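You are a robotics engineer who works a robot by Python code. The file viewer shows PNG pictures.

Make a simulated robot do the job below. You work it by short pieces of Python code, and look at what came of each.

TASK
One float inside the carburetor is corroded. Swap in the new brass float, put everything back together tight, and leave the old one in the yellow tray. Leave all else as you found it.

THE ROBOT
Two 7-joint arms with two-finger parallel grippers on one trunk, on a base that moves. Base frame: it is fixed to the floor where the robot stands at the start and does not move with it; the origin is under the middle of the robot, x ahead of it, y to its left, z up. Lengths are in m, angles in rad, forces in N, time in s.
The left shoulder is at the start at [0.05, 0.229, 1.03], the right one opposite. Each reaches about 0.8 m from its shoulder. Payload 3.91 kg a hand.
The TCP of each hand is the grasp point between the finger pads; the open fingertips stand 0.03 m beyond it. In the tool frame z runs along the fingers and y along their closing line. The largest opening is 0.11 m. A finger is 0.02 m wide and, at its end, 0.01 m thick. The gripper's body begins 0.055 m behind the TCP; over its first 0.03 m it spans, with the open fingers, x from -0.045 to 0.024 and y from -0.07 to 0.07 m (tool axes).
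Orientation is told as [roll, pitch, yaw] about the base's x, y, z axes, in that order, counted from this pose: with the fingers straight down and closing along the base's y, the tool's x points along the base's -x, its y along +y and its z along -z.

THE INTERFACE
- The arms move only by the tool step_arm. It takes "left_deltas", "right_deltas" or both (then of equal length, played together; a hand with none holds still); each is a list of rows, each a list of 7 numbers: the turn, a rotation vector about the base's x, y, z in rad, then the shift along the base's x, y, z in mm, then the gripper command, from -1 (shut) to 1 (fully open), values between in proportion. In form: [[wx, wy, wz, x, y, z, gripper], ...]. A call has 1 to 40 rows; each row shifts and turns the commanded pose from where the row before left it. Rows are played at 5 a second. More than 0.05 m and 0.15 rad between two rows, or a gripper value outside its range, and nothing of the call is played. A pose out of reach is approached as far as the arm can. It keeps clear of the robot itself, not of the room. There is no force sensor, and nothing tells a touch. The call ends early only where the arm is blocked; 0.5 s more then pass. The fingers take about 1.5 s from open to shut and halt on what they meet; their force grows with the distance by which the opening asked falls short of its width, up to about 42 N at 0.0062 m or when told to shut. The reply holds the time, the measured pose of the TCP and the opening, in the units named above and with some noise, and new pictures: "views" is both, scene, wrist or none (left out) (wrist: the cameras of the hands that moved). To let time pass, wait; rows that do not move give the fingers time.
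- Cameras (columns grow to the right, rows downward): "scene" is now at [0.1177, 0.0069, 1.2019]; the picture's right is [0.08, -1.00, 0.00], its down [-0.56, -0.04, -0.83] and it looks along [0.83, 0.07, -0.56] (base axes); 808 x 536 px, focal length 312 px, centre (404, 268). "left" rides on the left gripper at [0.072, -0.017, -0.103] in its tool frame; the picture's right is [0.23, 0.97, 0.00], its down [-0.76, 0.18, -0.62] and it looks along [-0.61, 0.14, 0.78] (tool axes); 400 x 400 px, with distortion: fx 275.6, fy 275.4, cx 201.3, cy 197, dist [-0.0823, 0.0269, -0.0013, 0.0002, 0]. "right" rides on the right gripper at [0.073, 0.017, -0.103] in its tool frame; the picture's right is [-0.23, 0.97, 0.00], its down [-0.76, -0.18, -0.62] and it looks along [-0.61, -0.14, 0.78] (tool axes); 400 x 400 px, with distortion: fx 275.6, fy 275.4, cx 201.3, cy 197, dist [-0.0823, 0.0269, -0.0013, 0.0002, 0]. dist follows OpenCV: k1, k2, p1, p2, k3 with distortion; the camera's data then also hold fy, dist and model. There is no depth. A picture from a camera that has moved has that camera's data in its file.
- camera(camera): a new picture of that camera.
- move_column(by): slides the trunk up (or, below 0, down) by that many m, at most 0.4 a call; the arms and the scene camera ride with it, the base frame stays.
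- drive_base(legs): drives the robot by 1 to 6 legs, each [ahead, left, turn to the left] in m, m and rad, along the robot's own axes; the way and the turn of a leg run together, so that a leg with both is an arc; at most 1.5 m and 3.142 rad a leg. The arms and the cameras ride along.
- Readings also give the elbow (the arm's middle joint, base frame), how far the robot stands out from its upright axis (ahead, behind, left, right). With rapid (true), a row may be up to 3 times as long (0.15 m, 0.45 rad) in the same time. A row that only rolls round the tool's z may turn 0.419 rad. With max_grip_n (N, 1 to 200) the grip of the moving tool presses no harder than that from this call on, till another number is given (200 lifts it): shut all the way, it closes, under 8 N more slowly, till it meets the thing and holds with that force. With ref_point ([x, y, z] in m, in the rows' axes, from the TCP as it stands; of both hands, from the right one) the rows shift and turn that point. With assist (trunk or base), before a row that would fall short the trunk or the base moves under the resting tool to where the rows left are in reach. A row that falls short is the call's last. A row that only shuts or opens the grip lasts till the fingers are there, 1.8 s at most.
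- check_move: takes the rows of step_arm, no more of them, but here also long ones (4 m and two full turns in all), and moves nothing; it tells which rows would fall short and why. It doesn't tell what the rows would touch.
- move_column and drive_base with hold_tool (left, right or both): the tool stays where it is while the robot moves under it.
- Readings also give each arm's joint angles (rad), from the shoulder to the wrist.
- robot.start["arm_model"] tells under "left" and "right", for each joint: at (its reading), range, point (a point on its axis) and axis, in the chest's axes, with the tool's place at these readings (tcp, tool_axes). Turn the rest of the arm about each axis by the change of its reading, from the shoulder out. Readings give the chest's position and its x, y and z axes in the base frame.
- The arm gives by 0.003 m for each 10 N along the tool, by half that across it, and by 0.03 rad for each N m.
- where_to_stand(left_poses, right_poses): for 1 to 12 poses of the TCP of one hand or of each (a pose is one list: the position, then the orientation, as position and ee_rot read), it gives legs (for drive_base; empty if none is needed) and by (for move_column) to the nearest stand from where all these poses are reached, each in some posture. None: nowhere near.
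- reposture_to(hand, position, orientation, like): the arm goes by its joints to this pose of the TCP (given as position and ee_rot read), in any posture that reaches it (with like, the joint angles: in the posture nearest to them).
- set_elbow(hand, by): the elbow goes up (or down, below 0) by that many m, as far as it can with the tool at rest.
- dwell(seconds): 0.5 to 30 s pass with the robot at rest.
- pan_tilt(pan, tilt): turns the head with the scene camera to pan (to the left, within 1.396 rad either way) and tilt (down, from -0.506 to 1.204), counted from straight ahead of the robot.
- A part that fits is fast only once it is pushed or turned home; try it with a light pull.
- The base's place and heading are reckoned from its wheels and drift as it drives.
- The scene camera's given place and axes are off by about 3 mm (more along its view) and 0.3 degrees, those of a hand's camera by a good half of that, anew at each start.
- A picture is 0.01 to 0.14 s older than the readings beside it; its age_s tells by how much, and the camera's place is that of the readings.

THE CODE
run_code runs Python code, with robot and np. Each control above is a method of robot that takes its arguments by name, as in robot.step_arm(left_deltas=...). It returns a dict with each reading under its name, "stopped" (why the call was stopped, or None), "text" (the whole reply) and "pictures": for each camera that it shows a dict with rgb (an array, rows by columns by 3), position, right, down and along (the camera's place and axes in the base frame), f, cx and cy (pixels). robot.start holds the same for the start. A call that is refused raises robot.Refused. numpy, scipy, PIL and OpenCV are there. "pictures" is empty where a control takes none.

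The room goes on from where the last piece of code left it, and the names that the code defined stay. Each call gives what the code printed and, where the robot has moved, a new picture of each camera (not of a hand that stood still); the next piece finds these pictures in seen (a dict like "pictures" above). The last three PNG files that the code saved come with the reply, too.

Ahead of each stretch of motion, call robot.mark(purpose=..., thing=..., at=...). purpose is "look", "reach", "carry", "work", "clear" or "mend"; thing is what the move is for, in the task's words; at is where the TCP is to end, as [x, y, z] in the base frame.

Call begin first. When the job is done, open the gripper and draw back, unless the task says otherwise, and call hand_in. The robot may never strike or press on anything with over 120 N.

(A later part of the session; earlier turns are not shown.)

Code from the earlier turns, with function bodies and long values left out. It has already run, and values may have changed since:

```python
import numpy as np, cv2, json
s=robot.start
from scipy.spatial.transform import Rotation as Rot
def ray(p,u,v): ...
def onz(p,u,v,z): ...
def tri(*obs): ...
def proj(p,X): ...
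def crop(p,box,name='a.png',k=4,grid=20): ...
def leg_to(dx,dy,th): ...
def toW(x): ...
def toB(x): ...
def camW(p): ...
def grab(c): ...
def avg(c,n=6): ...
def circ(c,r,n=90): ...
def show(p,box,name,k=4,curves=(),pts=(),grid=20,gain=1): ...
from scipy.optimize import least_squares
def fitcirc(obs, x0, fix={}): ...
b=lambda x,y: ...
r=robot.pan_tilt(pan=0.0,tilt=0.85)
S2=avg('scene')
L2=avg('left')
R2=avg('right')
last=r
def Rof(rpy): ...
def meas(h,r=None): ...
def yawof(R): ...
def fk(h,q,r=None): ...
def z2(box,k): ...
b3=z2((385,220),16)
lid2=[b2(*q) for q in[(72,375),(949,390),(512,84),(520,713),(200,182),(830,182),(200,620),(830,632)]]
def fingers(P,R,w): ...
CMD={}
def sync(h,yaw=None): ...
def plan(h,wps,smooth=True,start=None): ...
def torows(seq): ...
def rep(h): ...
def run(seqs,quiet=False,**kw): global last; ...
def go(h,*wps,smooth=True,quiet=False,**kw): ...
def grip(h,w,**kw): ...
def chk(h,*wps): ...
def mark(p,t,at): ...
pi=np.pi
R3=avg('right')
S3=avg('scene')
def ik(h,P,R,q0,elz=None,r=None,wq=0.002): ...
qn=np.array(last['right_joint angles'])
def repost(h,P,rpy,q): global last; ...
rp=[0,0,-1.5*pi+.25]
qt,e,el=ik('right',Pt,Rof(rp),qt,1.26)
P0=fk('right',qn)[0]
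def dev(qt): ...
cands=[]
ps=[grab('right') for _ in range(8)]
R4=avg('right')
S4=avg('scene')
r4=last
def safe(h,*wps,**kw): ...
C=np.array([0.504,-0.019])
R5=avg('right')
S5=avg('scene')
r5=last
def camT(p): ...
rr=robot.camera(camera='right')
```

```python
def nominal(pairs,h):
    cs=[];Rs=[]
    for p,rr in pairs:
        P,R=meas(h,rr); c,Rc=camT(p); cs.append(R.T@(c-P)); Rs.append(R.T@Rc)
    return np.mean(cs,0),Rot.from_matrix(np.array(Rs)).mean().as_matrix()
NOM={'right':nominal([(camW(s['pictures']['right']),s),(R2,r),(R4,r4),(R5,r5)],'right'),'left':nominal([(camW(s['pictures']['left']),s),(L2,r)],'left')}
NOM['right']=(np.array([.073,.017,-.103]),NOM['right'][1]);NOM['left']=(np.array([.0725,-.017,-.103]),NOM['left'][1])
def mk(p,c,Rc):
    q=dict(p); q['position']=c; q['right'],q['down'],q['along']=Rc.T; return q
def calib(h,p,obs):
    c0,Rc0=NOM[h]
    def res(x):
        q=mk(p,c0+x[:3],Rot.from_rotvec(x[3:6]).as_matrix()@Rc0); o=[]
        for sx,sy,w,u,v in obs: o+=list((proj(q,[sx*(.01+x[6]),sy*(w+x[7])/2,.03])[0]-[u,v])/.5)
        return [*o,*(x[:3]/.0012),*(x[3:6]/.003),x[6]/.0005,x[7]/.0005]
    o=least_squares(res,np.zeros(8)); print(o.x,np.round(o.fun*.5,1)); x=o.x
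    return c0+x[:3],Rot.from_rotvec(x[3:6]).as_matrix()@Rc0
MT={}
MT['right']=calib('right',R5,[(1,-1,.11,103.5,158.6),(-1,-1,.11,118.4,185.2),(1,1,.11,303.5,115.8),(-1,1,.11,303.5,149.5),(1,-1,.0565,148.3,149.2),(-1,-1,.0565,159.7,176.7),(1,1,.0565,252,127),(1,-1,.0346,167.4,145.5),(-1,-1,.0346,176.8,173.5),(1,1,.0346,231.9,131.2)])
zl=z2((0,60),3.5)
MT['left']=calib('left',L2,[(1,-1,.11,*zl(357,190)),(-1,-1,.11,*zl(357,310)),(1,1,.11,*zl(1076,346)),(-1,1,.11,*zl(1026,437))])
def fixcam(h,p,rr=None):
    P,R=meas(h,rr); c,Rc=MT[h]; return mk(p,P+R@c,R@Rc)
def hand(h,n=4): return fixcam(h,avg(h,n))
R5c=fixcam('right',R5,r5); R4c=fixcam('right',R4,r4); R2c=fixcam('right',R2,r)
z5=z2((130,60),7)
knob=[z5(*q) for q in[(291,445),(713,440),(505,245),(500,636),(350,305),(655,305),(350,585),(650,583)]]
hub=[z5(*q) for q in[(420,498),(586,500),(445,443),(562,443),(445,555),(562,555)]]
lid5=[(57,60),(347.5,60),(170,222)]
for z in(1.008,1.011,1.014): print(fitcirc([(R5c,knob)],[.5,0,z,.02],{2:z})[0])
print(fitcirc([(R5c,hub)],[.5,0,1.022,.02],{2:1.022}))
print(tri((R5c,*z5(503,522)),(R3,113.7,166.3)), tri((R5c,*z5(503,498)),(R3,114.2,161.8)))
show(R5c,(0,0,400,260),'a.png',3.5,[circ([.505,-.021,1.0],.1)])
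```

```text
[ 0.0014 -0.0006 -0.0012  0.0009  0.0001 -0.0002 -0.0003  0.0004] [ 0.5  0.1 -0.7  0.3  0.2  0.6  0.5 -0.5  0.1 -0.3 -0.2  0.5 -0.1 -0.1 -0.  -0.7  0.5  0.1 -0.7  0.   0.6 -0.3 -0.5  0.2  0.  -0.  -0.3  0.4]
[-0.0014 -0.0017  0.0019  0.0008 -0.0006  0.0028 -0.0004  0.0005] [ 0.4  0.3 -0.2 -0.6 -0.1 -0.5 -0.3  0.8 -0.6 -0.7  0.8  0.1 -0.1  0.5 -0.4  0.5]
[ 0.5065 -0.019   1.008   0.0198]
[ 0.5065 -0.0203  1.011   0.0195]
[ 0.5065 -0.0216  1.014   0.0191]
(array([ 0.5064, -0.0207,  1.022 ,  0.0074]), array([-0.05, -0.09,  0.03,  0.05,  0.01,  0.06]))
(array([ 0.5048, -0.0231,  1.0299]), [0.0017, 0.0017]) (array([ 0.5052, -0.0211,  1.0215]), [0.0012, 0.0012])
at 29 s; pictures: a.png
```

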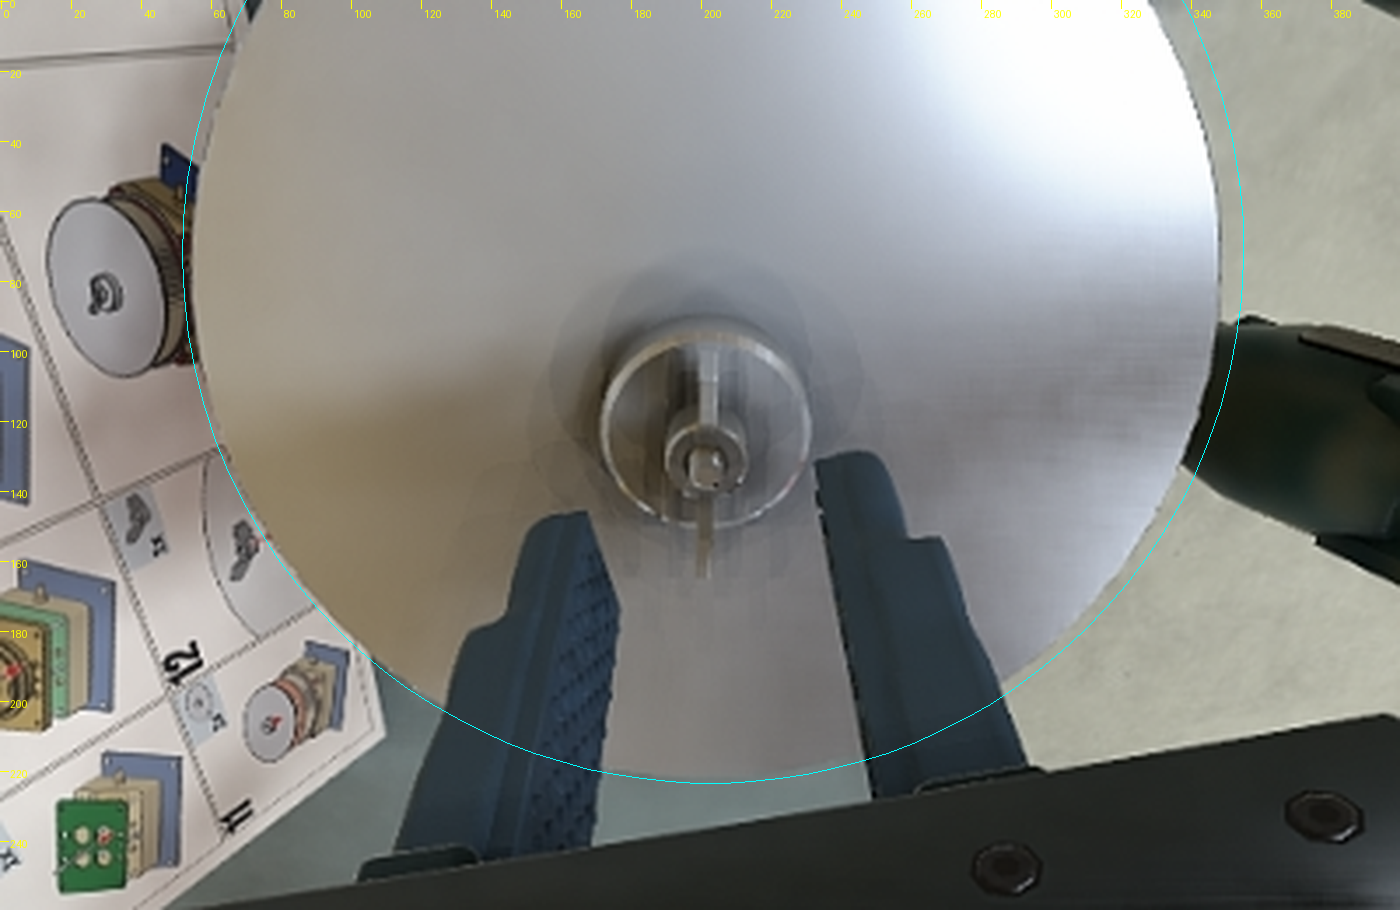

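```python
def blob(p,u,v,rad=4,dark=True):
    g=cv2.cvtColor(p['rgb'],cv2.COLOR_RGB2GRAY).astype(float)
    for _ in range(3):
        ui,vi=int(round(u)),int(round(v)); w=g[vi-rad:vi+rad+1,ui-rad:ui+rad+1]
        w=-w if dark else w
        bg=np.median(np.r_[w[0],w[-1],w[:,0],w[:,-1]]); m=np.clip((w-bg)/(w.max()-bg)-.25,0,.5)
        yy,xx=np.mgrid[-rad:rad+1,-rad:rad+1]; u,v=ui+(m*xx).sum()/m.sum(),vi+(m*yy).sum()/m.sum()
    return u,v
r3=dict(right_position=[1.2656,-0.4435,1.1007],right_ee_rot=[-0.007,-0.001,-3.113]); R3c=fixcam('right',R3,r3)
F={
 'h1':[('S',blob(S2,520,360)),(R2c,blob(R2,371,85,5)),(R4c,blob(R4,232,97))],
 'h2':[('S',blob(S2,546,360)),(R2c,blob(R2,342,91,5)),(R4c,blob(R4,235,70))],
 'h3':[('S',blob(S2,571,360)),(R2c,blob(R2,313,97,5)),(R4c,blob(R4,237,38))],
 'h4':[('S',blob(S2,596,360)),(R2c,blob(R2,284,103,5))],
 'bR':[('S',blob(S2,473,360,5,False)),(R3c,blob(R3,243,66,7,False)),(R4c,blob(R4,227,139,5,False))],
 'hub':[('S',b3(490,365)),(R3c,(114.2,161.8)),(R5c,z5(503,498))],
}
for k,v in F.items():
    o=[(c,*uv) for c,uv in v if not isinstance(c,str)]
    print(k,[np.round(uv,1) for c,uv in v], tri(*o) if len(o)>1 else '')
fp=[]
def tip(h,rr,sx,sy,w): P,R=meas(h,rr); return P+R@np.array([sx*.0097,sy*w/2,.03])
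zs=z2((80,0),5); zs3=z2((430,150),8)
for sx in(-1,1):
    for sy in(-1,1): print('L',sx,sy,proj(S2,tip('left',r,sx,sy,.11)),'R3',proj(S3,tip('right',r3,sx,sy,.0565)),'R4',proj(S4,tip('right',r4,sx,sy,.0565)))
show(S4,(595,160,705,240),'a.png',10,fingers(*meas('right',r4),.0565),grid=10,gain=1.4)
```

```text
h1 [array([519.6, 359.1]), array([370.9,  85.1]), array([231.6,  97.6])] (array([ 0.4268, -0.1897,  0.8381]), [0.0009, 0.0009])
h2 [array([544.9, 359.2]), array([341.7,  90.9]), array([233.9,  69.4])] (array([ 0.4269, -0.2295,  0.8379]), [0.0008, 0.0008])
h3 [array([570. , 359.3]), array([312.8,  96.7]), array([236.3,  37.8])] (array([ 0.4272, -0.2694,  0.8373]), [0.0008, 0.0008])
h4 [array([595.2, 359.4]), array([284.3, 102.7])] 
bR [array([473.4, 360.6]), array([243.4,  66. ]), array([226.4, 139. ])] (array([ 0.4276, -0.1175,  0.8315]), [0.0007, 0.0007])
hub [array([415.1, 242.3]), array([114.2, 161.8]), array([201.4, 130.6])] (array([ 0.5057, -0.0195,  1.0183]), [0.0007, 0.0007])
L -1 -1 [[287.8385 145.2947]] R3 [[458.7527 225.5291]] R4 [[615.2318 191.3981]]
L -1 1 [[189.8401 145.2246]] R3 [[502.7658 247.4592]] R4 [[654.0461 224.4064]]
L 1 -1 [[283.4089 154.1342]] R3 [[467.5379 217.2097]] R4 [[630.2941 188.9178]]
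L 1 1 [[181.6977 154.0589]] R3 [[510.883  237.9635]] R4 [[670.4666 221.3026]]
at 29 s; pictures: a.png
```

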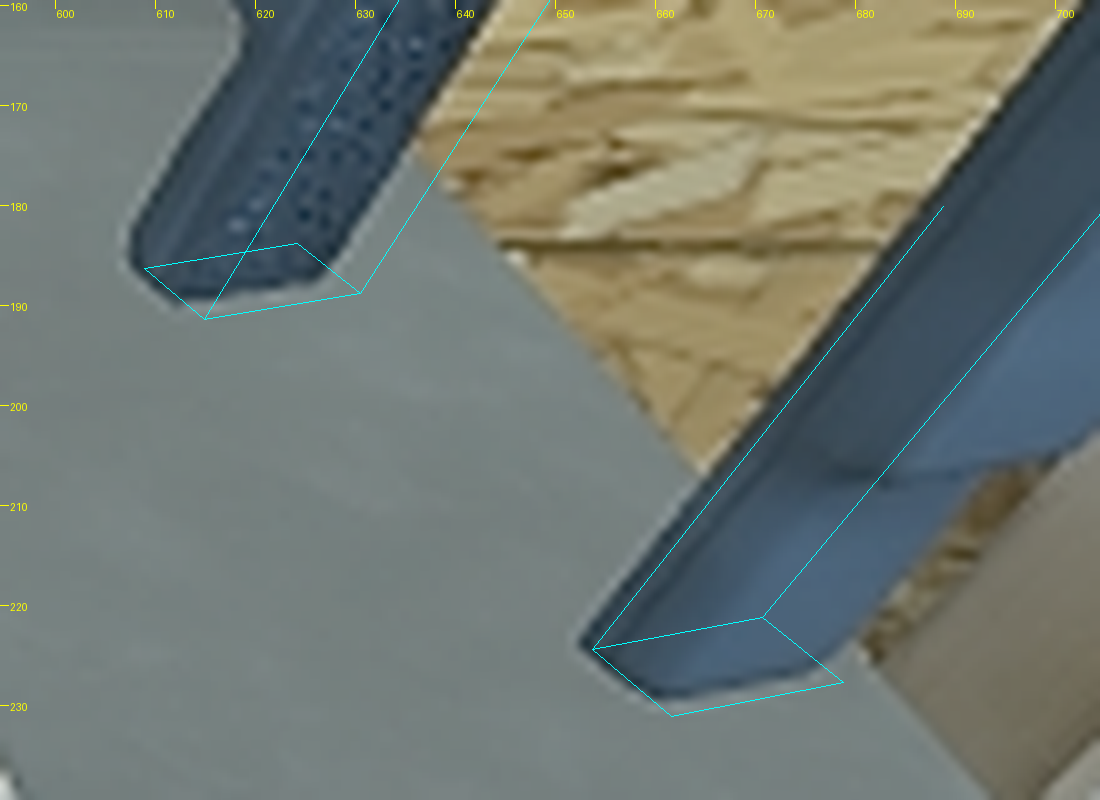

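```python
def corr(p,x):
    c,Rc=camT(p); return mk(p,c+Rc@x[:3],Rc@Rot.from_rotvec(x[3:6]).as_matrix())
zs4=z2((595,160),10)
known=[(S2,tip('left',r,1,1,.11),zs(469,768)),(S2,tip('left',r,-1,1,.11),zs(510,725)),(S4,tip('right',r4,-1,-1,.0565),zs4(178,302)),(S4,tip('right',r4,1,-1,.0565),zs4(327,276)),(S4,tip('right',r4,-1,1,.0565),zs4(578,643)),(S3,tip('right',r3,-1,1,.0565),zs3(568,762)),(S3,tip('right',r3,1,-1,.0565),zs3(275,525))]
keys=list(F)
X0=np.array([tri(*[(S2 if isinstance(c,str) else c,*uv) for c,uv in F[k]])[0] for k in keys])
def res(x):
    o=[*(x[:3]/.005),*(x[3:6]/.006)]
    for p,X,uv in known: o+=list((proj(corr(p,x),X)[0]-uv)/1.0)
    for i,k in enumerate(keys):
        for c,uv in F[k]:
            if isinstance(c,str): o+=list((proj(corr(S2,x),x[6+3*i:9+3*i])[0]-uv)/.4)
            else: o+=list((proj(c,x[6+3*i:9+3*i])[0]-uv)/.9)
    return o
o=least_squares(res,np.r_[np.zeros(6),X0.ravel()]); SC=o.x[:6]; print(SC,np.round(o.fun,1)); print(dict(zip(keys,o.x[6:].reshape(-1,3))))
def scene(n=4): return corr(avg('scene',n),SC)
S2c=corr(S2,SC)
print(fitcirc([(S2c,lid2),(R5c,[z2((0,0),3.5)(*q) for q in[(193,260),(1219,260),(235,20),(1160,20),(1190,450),(700,768),(420,680)]])],[.5,0,1,.1]))
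print('knob',fitcirc([(S2c,[b3(497,607),b3(712,470),b3(262,470),b3(340,565),b3(650,565)]),(R5c,[z5(*q) for q in[(298,445),(706,440),(505,255),(500,630),(352,312),(650,312)]])],[.5,0,1.01,.02]))
print('wings',tri((S2c,*b3(712,279)),(R5c,*z5(508,338))),tri((S2c,*b3(262,278)),(R5c,*z5(497,735))))
```

```text
[0.0033 0.0004 0.0042 0.0001 0.004  0.0038] [ 0.7  0.1  0.8  0.   0.7  0.6  0.2 -0.3  0.5 -0.6  0.4 -0.2  0.7 -0.1 -0.4 -1.2 -1.   1.8  0.1  1.   0.1  0.1  0.7 -0.1 -0.4 -0.7 -0.   0.   0.7
 -0.2 -0.2 -0.8 -0.2 -0.2  0.6 -0.2  0.2 -0.8 -0.  -0.2 -0.1 -0.3  0.1  0.1 -0.4 -0.4  0.4  0.4 -0.1  0.  -1.2 -0.1  0.9 -0.5]
{'h1': array([ 0.4271, -0.1897,  0.838 ]), 'h2': array([ 0.4269, -0.2297,  0.8382]), 'h3': array([ 0.4269, -0.2697,  0.8381]), 'h4': array([ 0.4271, -0.3103,  0.8372]), 'bR': array([ 0.4276, -0.1172,  0.8317]), 'hub': array([ 0.5059, -0.0202,  1.0197])}
(array([ 0.5066, -0.0214,  0.9975,  0.0986]), array([ 2.45, -0.58,  0.64, -1.56, -0.57,  1.55,  1.04,  0.54, -1.03, -0.61,  0.79, -1.06,  1.31, -1.24, -1.66]))
knob (array([ 0.5064, -0.0202,  1.01  ,  0.0189]), array([-0.  ,  0.3 ,  0.1 , -0.18,  0.48,  0.15,  0.02, -0.55, -0.08, -0.01, -0.24]))
wings (array([ 0.5063, -0.0381,  1.0289]), [0.0, 0.0]) (array([ 0.5064, -0.0013,  1.0292]), [0.0003, 0.0003])
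at 29 s; pictures: none, as the robot has not moved
```

```python
C=np.array([0.5064,-0.0205]); ZT=0.82
def resync(h):
    # take over the measured place as the commanded one (free air only)
    CMD[h][:3]=meas(h)[0]
resync('right')
go('right',dict(p=[*C,1.0425],w=.028,v=.012))
Ra=hand('right')
grip('right',0.0)
mark('work','wing nut',[*C,1.043])
def turn(h,dyaw,dz=0,a=.4,**kw):
    # pure roll about the tool's own z
    t=CMD[h].copy(); n=int(np.ceil(abs(dyaw)/a-1e-9))
    go(h,dict(yaw=t[5]+dyaw,z=t[2]+dz,n=n),**kw)
turn('right',1.2,a=.25)
Rb=hand('right')
show(Ra,(130,90,280,230),'a.png',6,grid=10,gain=1.3,pts=[[*C,1.02]]);show(Rb,(130,90,280,230),'b.png',6,grid=10,gain=1.3,pts=[[*C,1.02]])
```

```text
right t=30.0 P=[ 0.5066 -0.0216  1.0407] err_mm=[ 0.2 -1.1 -1.8] yaw=-4.462 rerr=[-0.001  0.002 -0.002] w=0.0282 j7=2.719 
right t=31.3 P=[ 0.507  -0.0213  1.0424] err_mm=[ 0.6 -0.8 -0.1] yaw=-4.462 rerr=[-0.     0.002 -0.002] w=0.0132 j7=2.719 
right t=33.3 P=[ 0.5073 -0.0197  1.0425] err_mm=[0.9 0.8 0. ] yaw=-3.262 rerr=[ 0.004 -0.007 -0.002] w=0.0132 j7=1.539
at 33 s; pictures: scene, right, a.png, b.png
```

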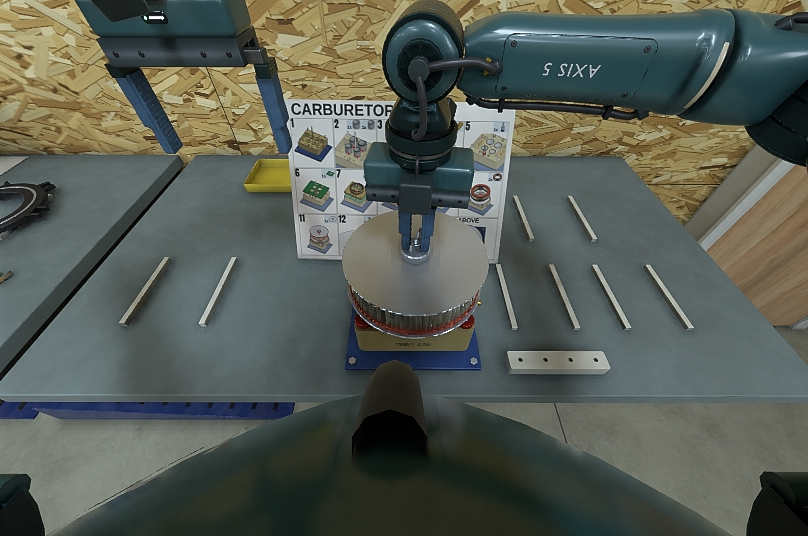

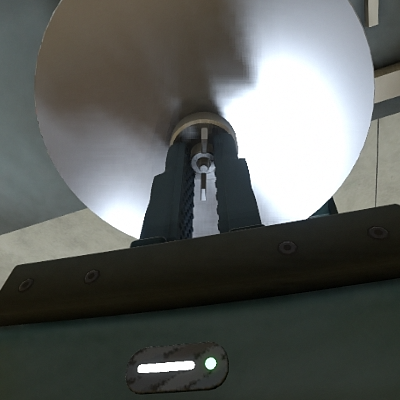

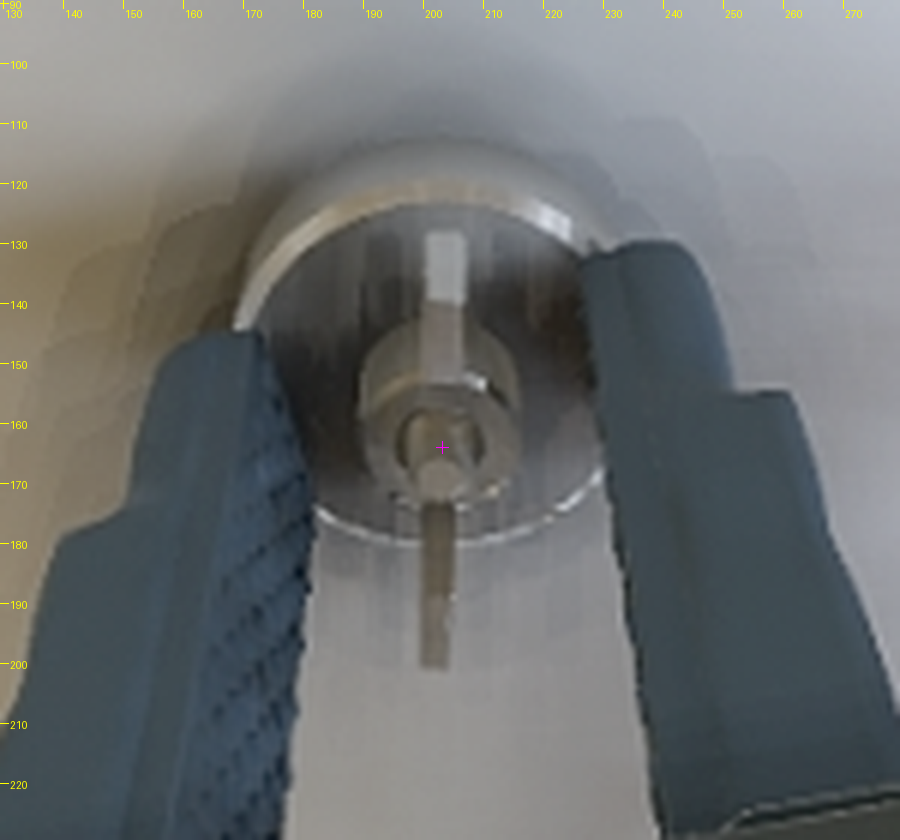

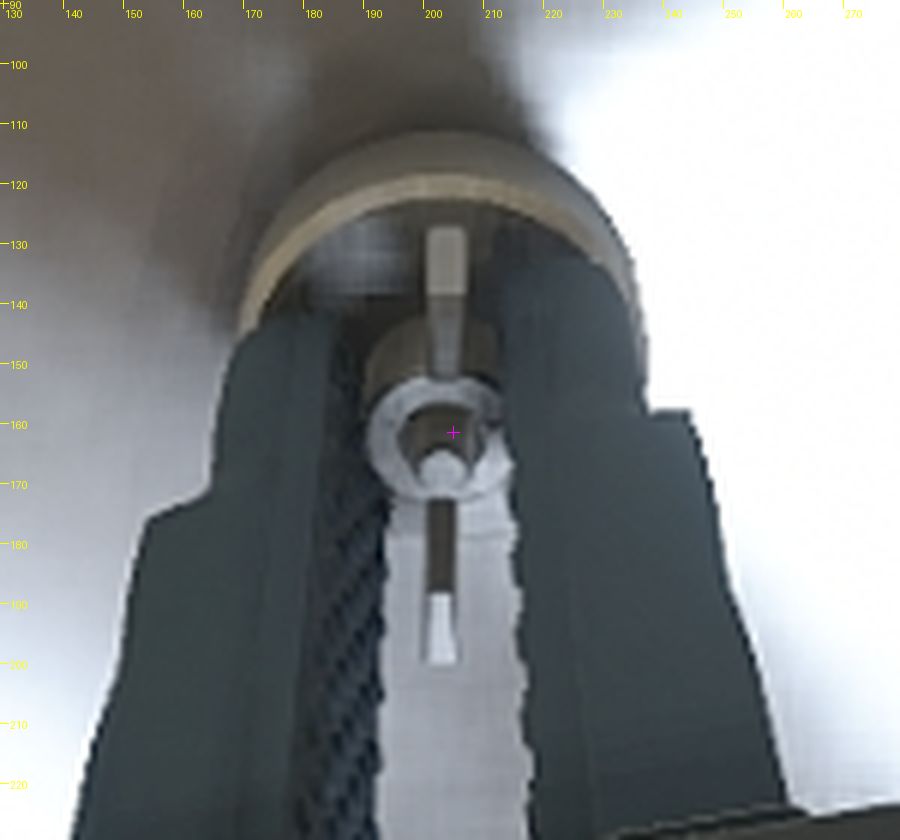

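```python
turn('right',4.2)
Rc_=hand('right')
go('right',dict(d=[0,0,.003],n=1),smooth=False)
Rd=hand('right')
show(Rc_,(130,90,280,230),'a.png',6,grid=10,gain=1.3,pts=[[*C,1.02]]);show(Rd,(130,90,280,230),'b.png',6,grid=10,gain=1.3,pts=[[*C,1.02]])
```

```text
right t=36.1 P=[ 0.506  -0.0202  1.0428] err_mm=[-0.4  0.3  0.3] yaw=0.938 rerr=[ 0.002 -0.003 -0.009] w=0.0131 j7=-2.628 
right t=36.6 P=[ 0.506  -0.0201  1.0428] err_mm=[-0.4  0.4 -2.7] yaw=0.938 rerr=[-0.    -0.004 -0.005] w=0.0131 j7=-2.63
at 37 s; pictures: scene, right, a.png, b.png
```

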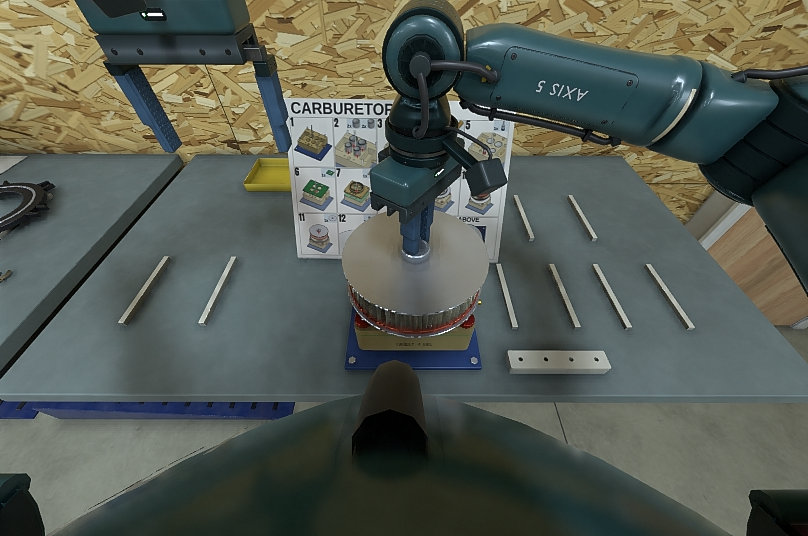

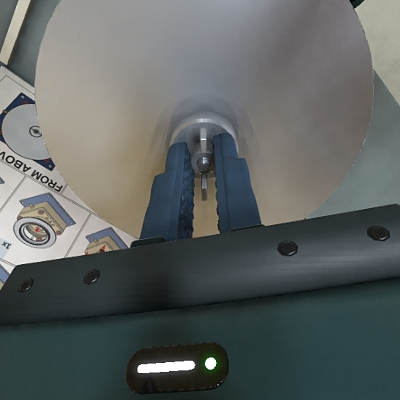

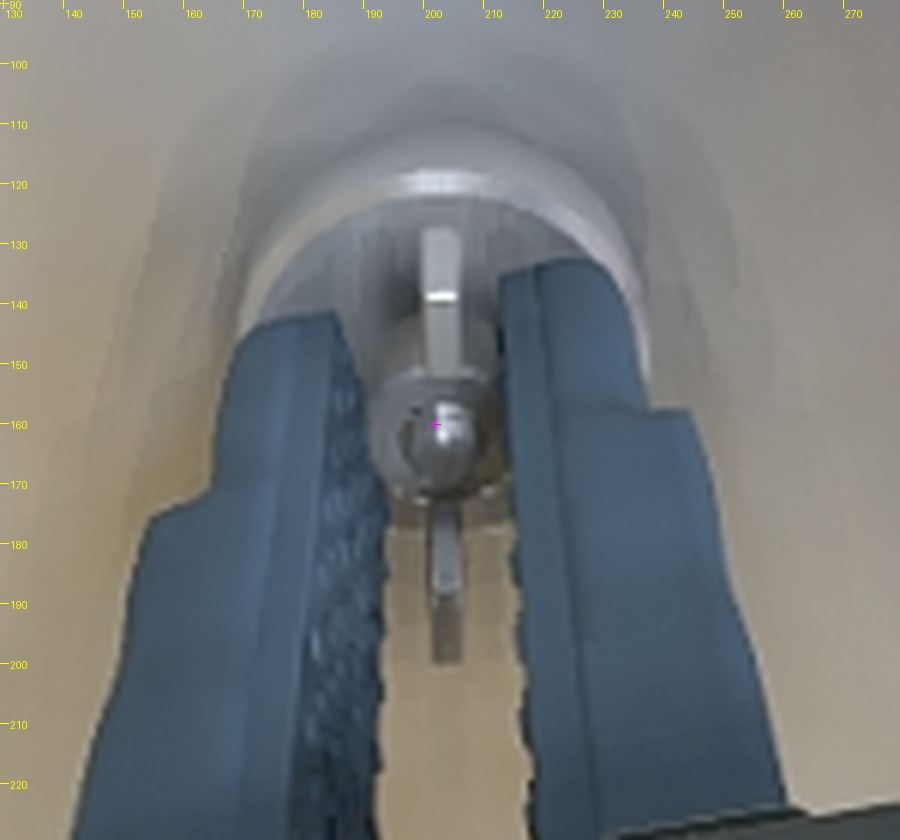

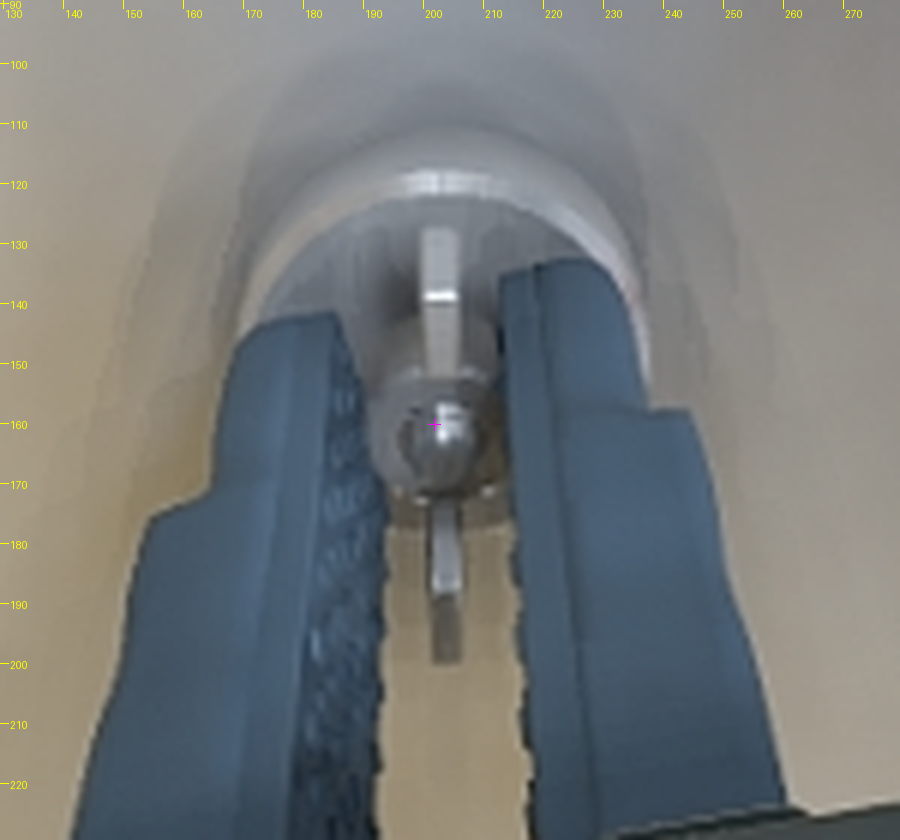

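```python
z6=z2((130,90),6)
a_=onz(Rd,*z6(441,297),1.03);b_=onz(Rd,*z6(446,662),1.03); d=b_-a_; wing=np.arctan2(d[1],d[0]); print(a_,b_,wing)
def chain(h,*parts):
    # parts: ('g',w) grip-only row, or list of waypoints (eased)
    seq=[CMD[h].copy()]
    for p in parts:
        if isinstance(p,tuple):
            t=seq[-1].copy(); t[6]=p[1]; seq.append(t)
        else:
            q=plan(h,p,smooth=not p[0].get('raw'),start=seq[-1]); seq+=list(q[1:])
    return np.array(seq)
def roll(yaw): return [dict(yaw=yaw,a=.41)]
def stroke(h,y0,y1,z,wopen,pull=0.003,**kw):
    parts=[('g',wopen),[dict(z=z,n=1,raw=1)],roll(y0),('g',0.)]
    if pull: parts.append([dict(z=z+pull,n=1,raw=1)])
    parts.append(roll(y1))
    run({h:chain(h,*parts)},**kw)
y0=wing-1.5*pi
stroke('right',y0,y0+1.5*pi,1.0435,.052)
Re=hand('right');show(Re,(130,90,280,230),'a.png',6,grid=10,gain=1.3,pts=[[*C,1.02]])
show(scene(),(370,190,470,280),'b.png',9,grid=10)
```

```text
[ 0.4928 -0.0315  1.03  ] [ 0.5203 -0.0073  1.03  ] 0.7206167548966751
right t=45.0 P=[ 0.5057 -0.0214  1.0446] err_mm=[-0.7 -0.9 -1.9] yaw=0.721 rerr=[-0.    -0.001 -0.007] w=0.0401 j7=-2.412
at 45 s; pictures: scene, right, a.png, b.png
```

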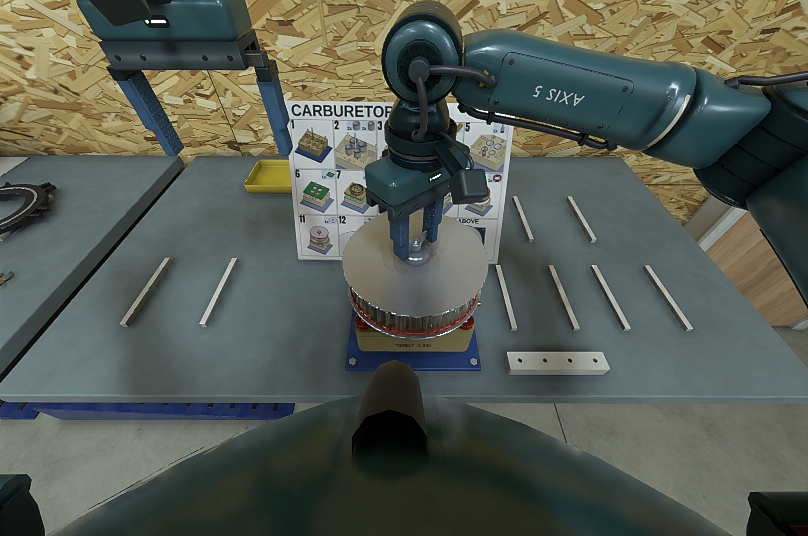

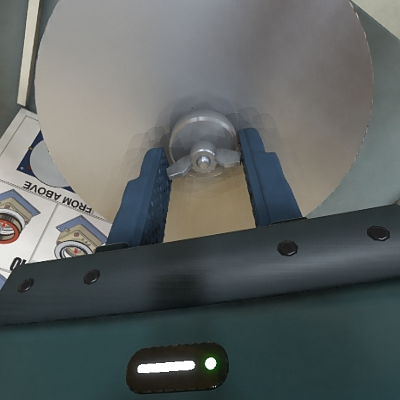

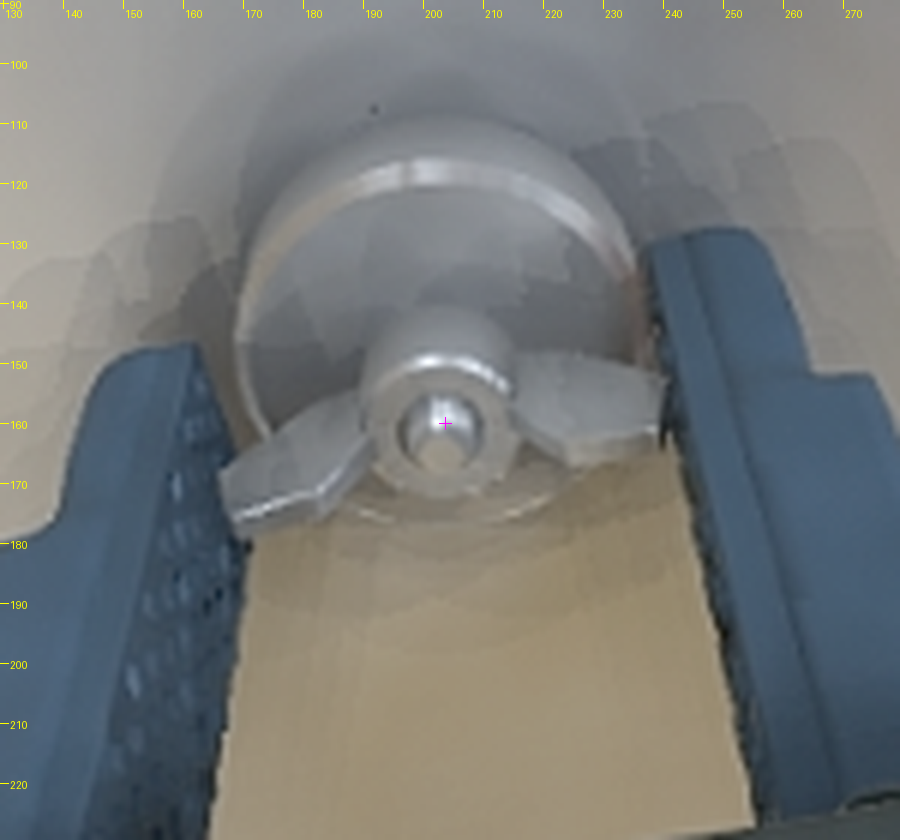

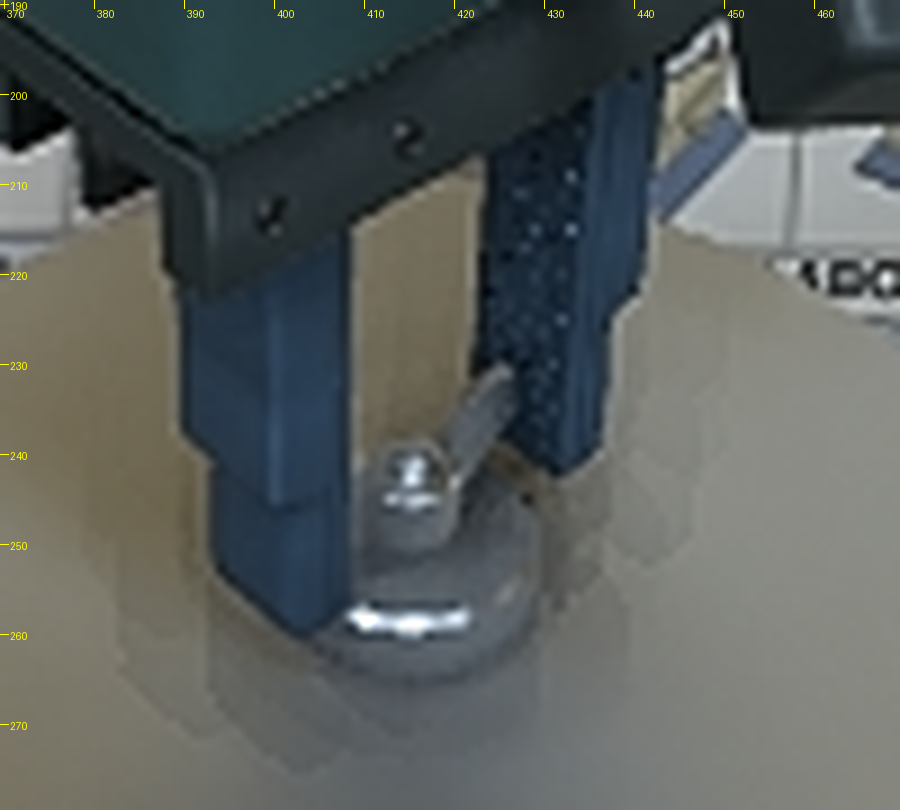

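```python
stroke('right',y0,y0+1.5*pi,1.0442,.052,pull=.0035)
Rf=hand('right');show(Rf,(130,90,280,230),'a.png',6,grid=10,gain=1.3,pts=[[*C,1.02]])
show(scene(),(370,190,470,280),'b.png',9,grid=10)
```

```text
right t=53.0 P=[ 0.506  -0.0211  1.0455] err_mm=[-0.4 -0.6 -2.2] yaw=0.721 rerr=[ 0.005 -0.005 -0.007] w=0.013 j7=-2.41
at 53 s; pictures: scene, right, a.png, b.png
```

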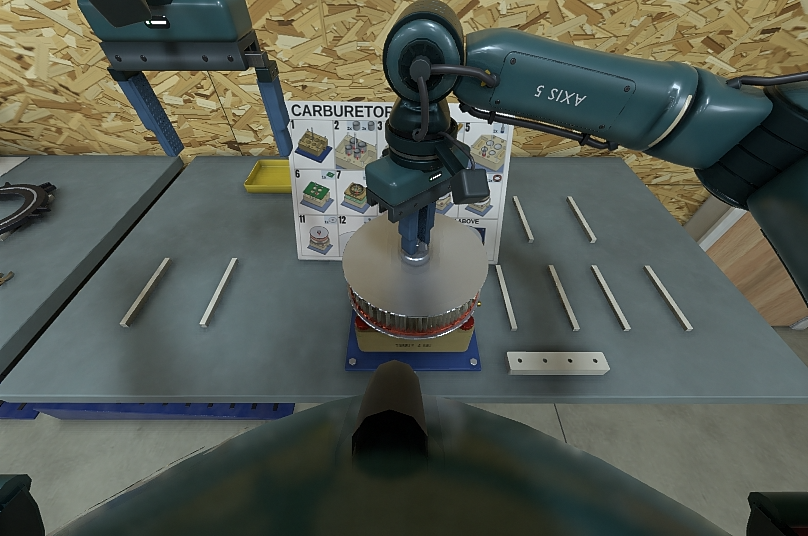

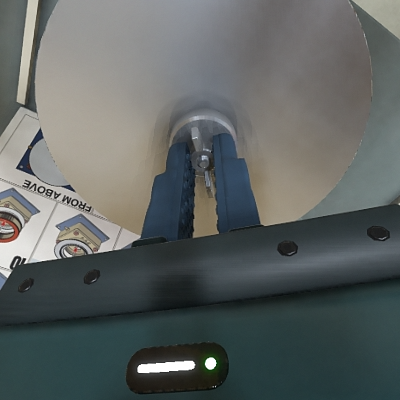

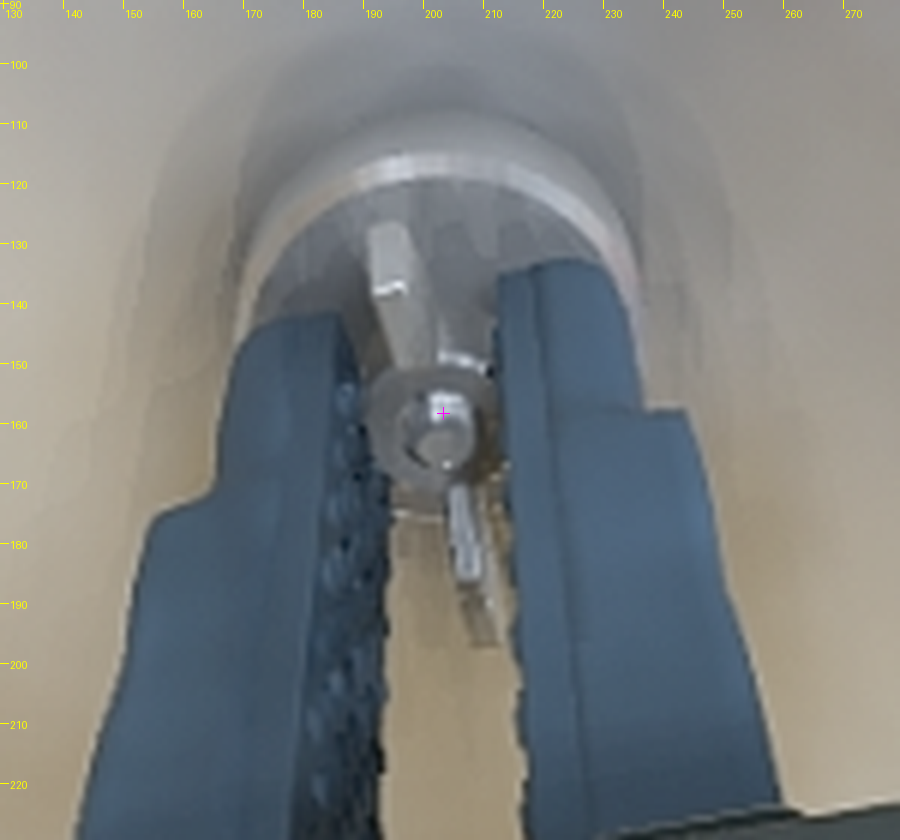

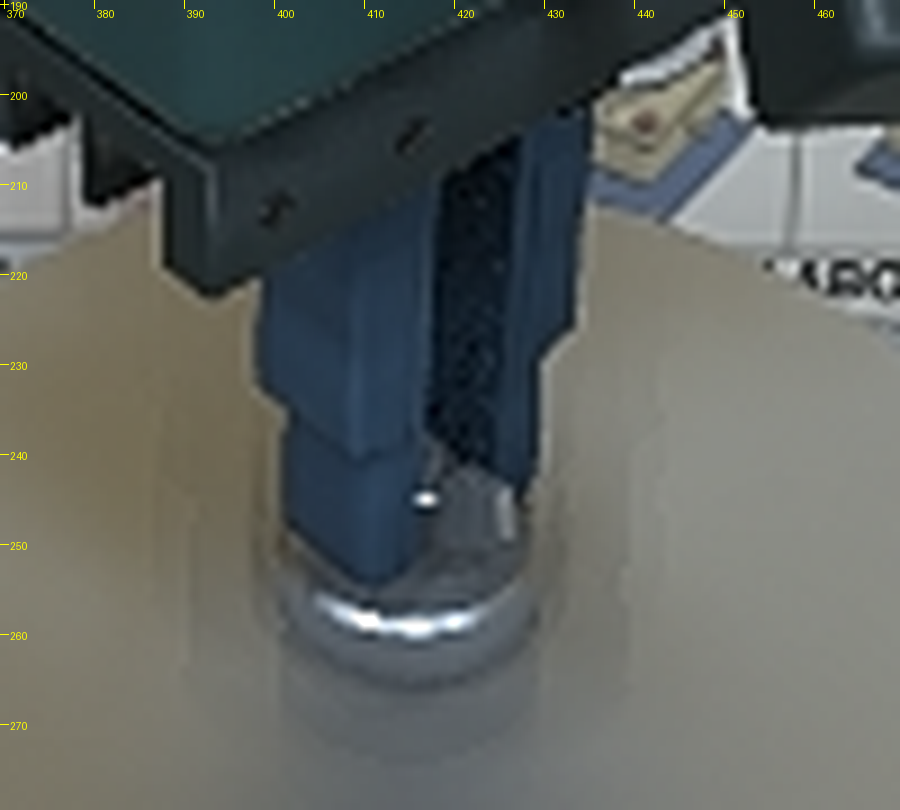

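```python
zz=1.0442; wn_turns=(5.4+2*1.5*pi)
for i in range(2):
    zz+=.0008
    stroke('right',y0,y0+1.5*pi,zz,.052,pull=.004); wn_turns+=1.5*pi
    Rg=hand('right');show(Rg,(130,90,280,230),'ab'[i]+'.png',6,grid=10,gain=1.3,pts=[[*C,1.02]])
    if meas('right')[0][2]-CMD['right'][2]>-.0013: break
print(wn_turns/2/pi)
show(scene(),(370,190,470,280),'c.png',9,grid=10)
```

```text
right t=60.8 P=[ 0.5042 -0.0205  1.0463] err_mm=[-2.2 -0.  -2.7] yaw=0.721 rerr=[ 0.003 -0.004 -0.007] w=0.0405 j7=-2.41 
right t=68.8 P=[ 0.5055 -0.0204  1.0469] err_mm=[-0.9  0.1 -2.9] yaw=0.721 rerr=[ 0.003 -0.    -0.005] w=0.0128 j7=-2.412 
3.8594366926962347
at 69 s; pictures: scene, a.png, b.png, c.png
```

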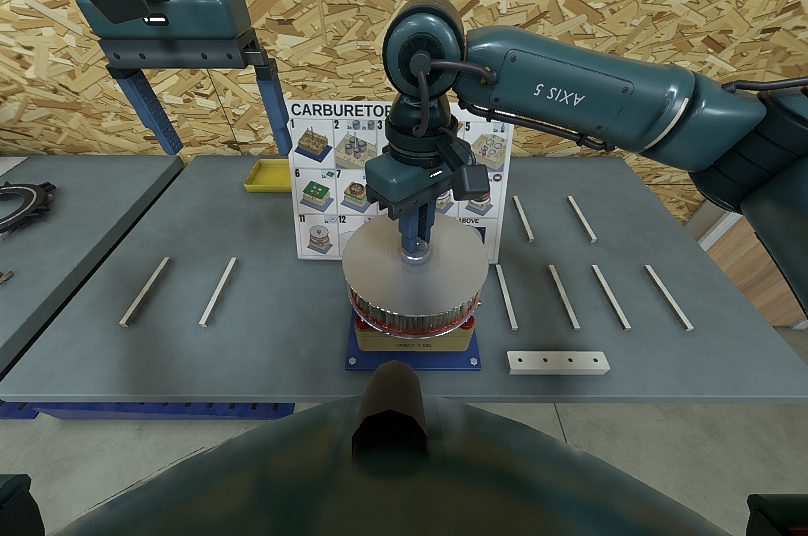

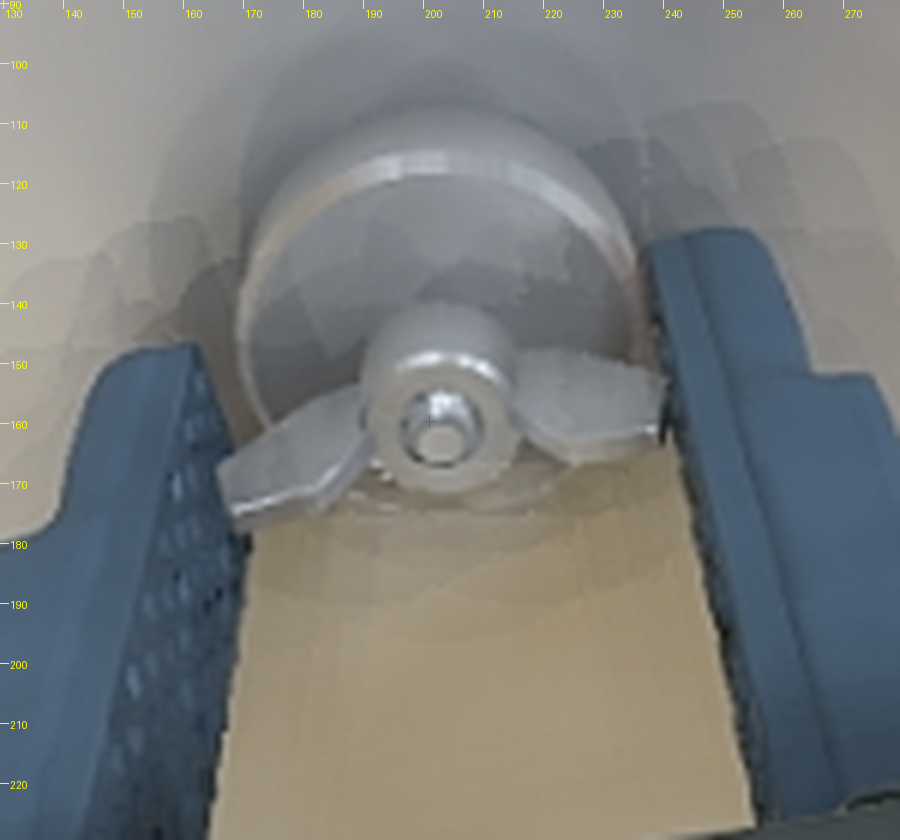

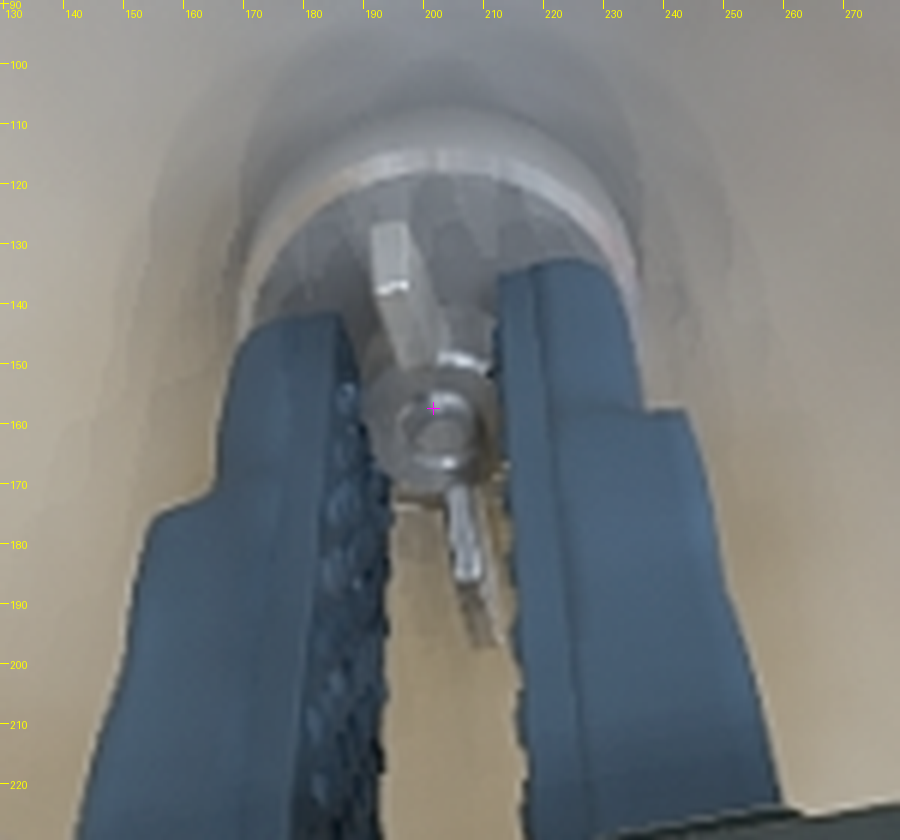

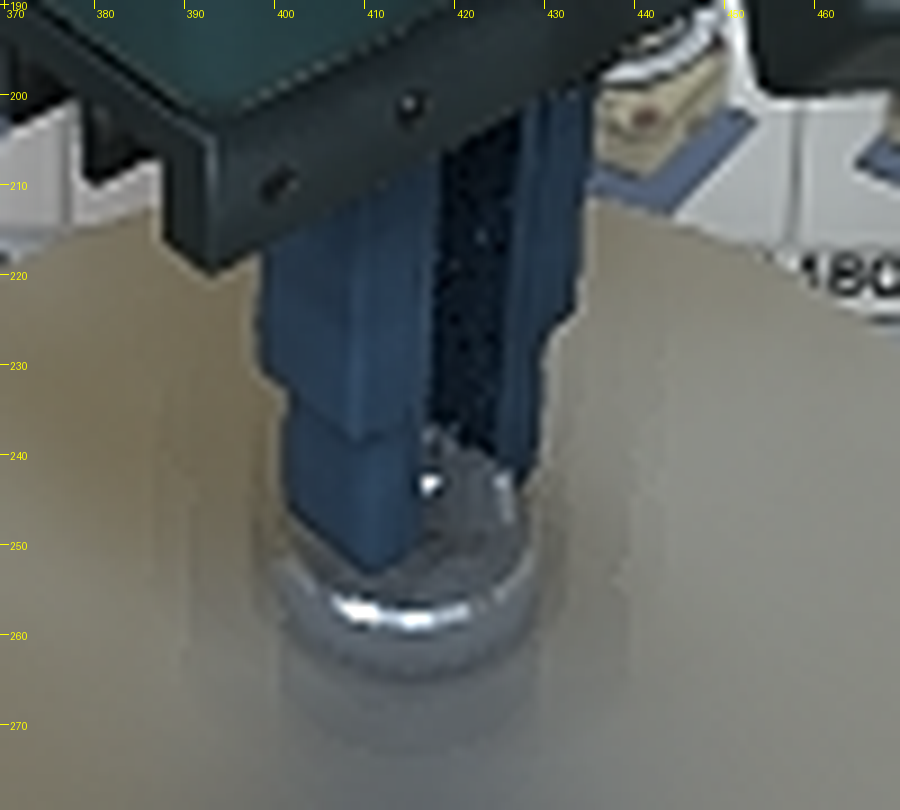

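```python
for i in range(4):
    zz+=.0008
    stroke('right',y0,y0+1.5*pi,zz,.052,pull=.005); wn_turns+=1.5*pi
    Rg=hand('right');show(Rg,(130,90,280,230),'ab'[i%2]+'.png',6,grid=10,gain=1.3,pts=[[*C,1.02]])
    if meas('right')[0][2]-CMD['right'][2]>-.002: break
print(wn_turns/2/pi,zz)
show(scene(),(370,190,470,280),'c.png',9,grid=10)
```

```text
right t=77.2 P=[ 0.5054 -0.0209  1.0512] err_mm=[-1.  -0.4 -0.4] yaw=0.721 rerr=[ 0.005 -0.002 -0.002] w=0.0405 j7=-2.414 
4.609436692696234 1.0465999999999998
at 77 s; pictures: scene, right, a.png, c.png
```

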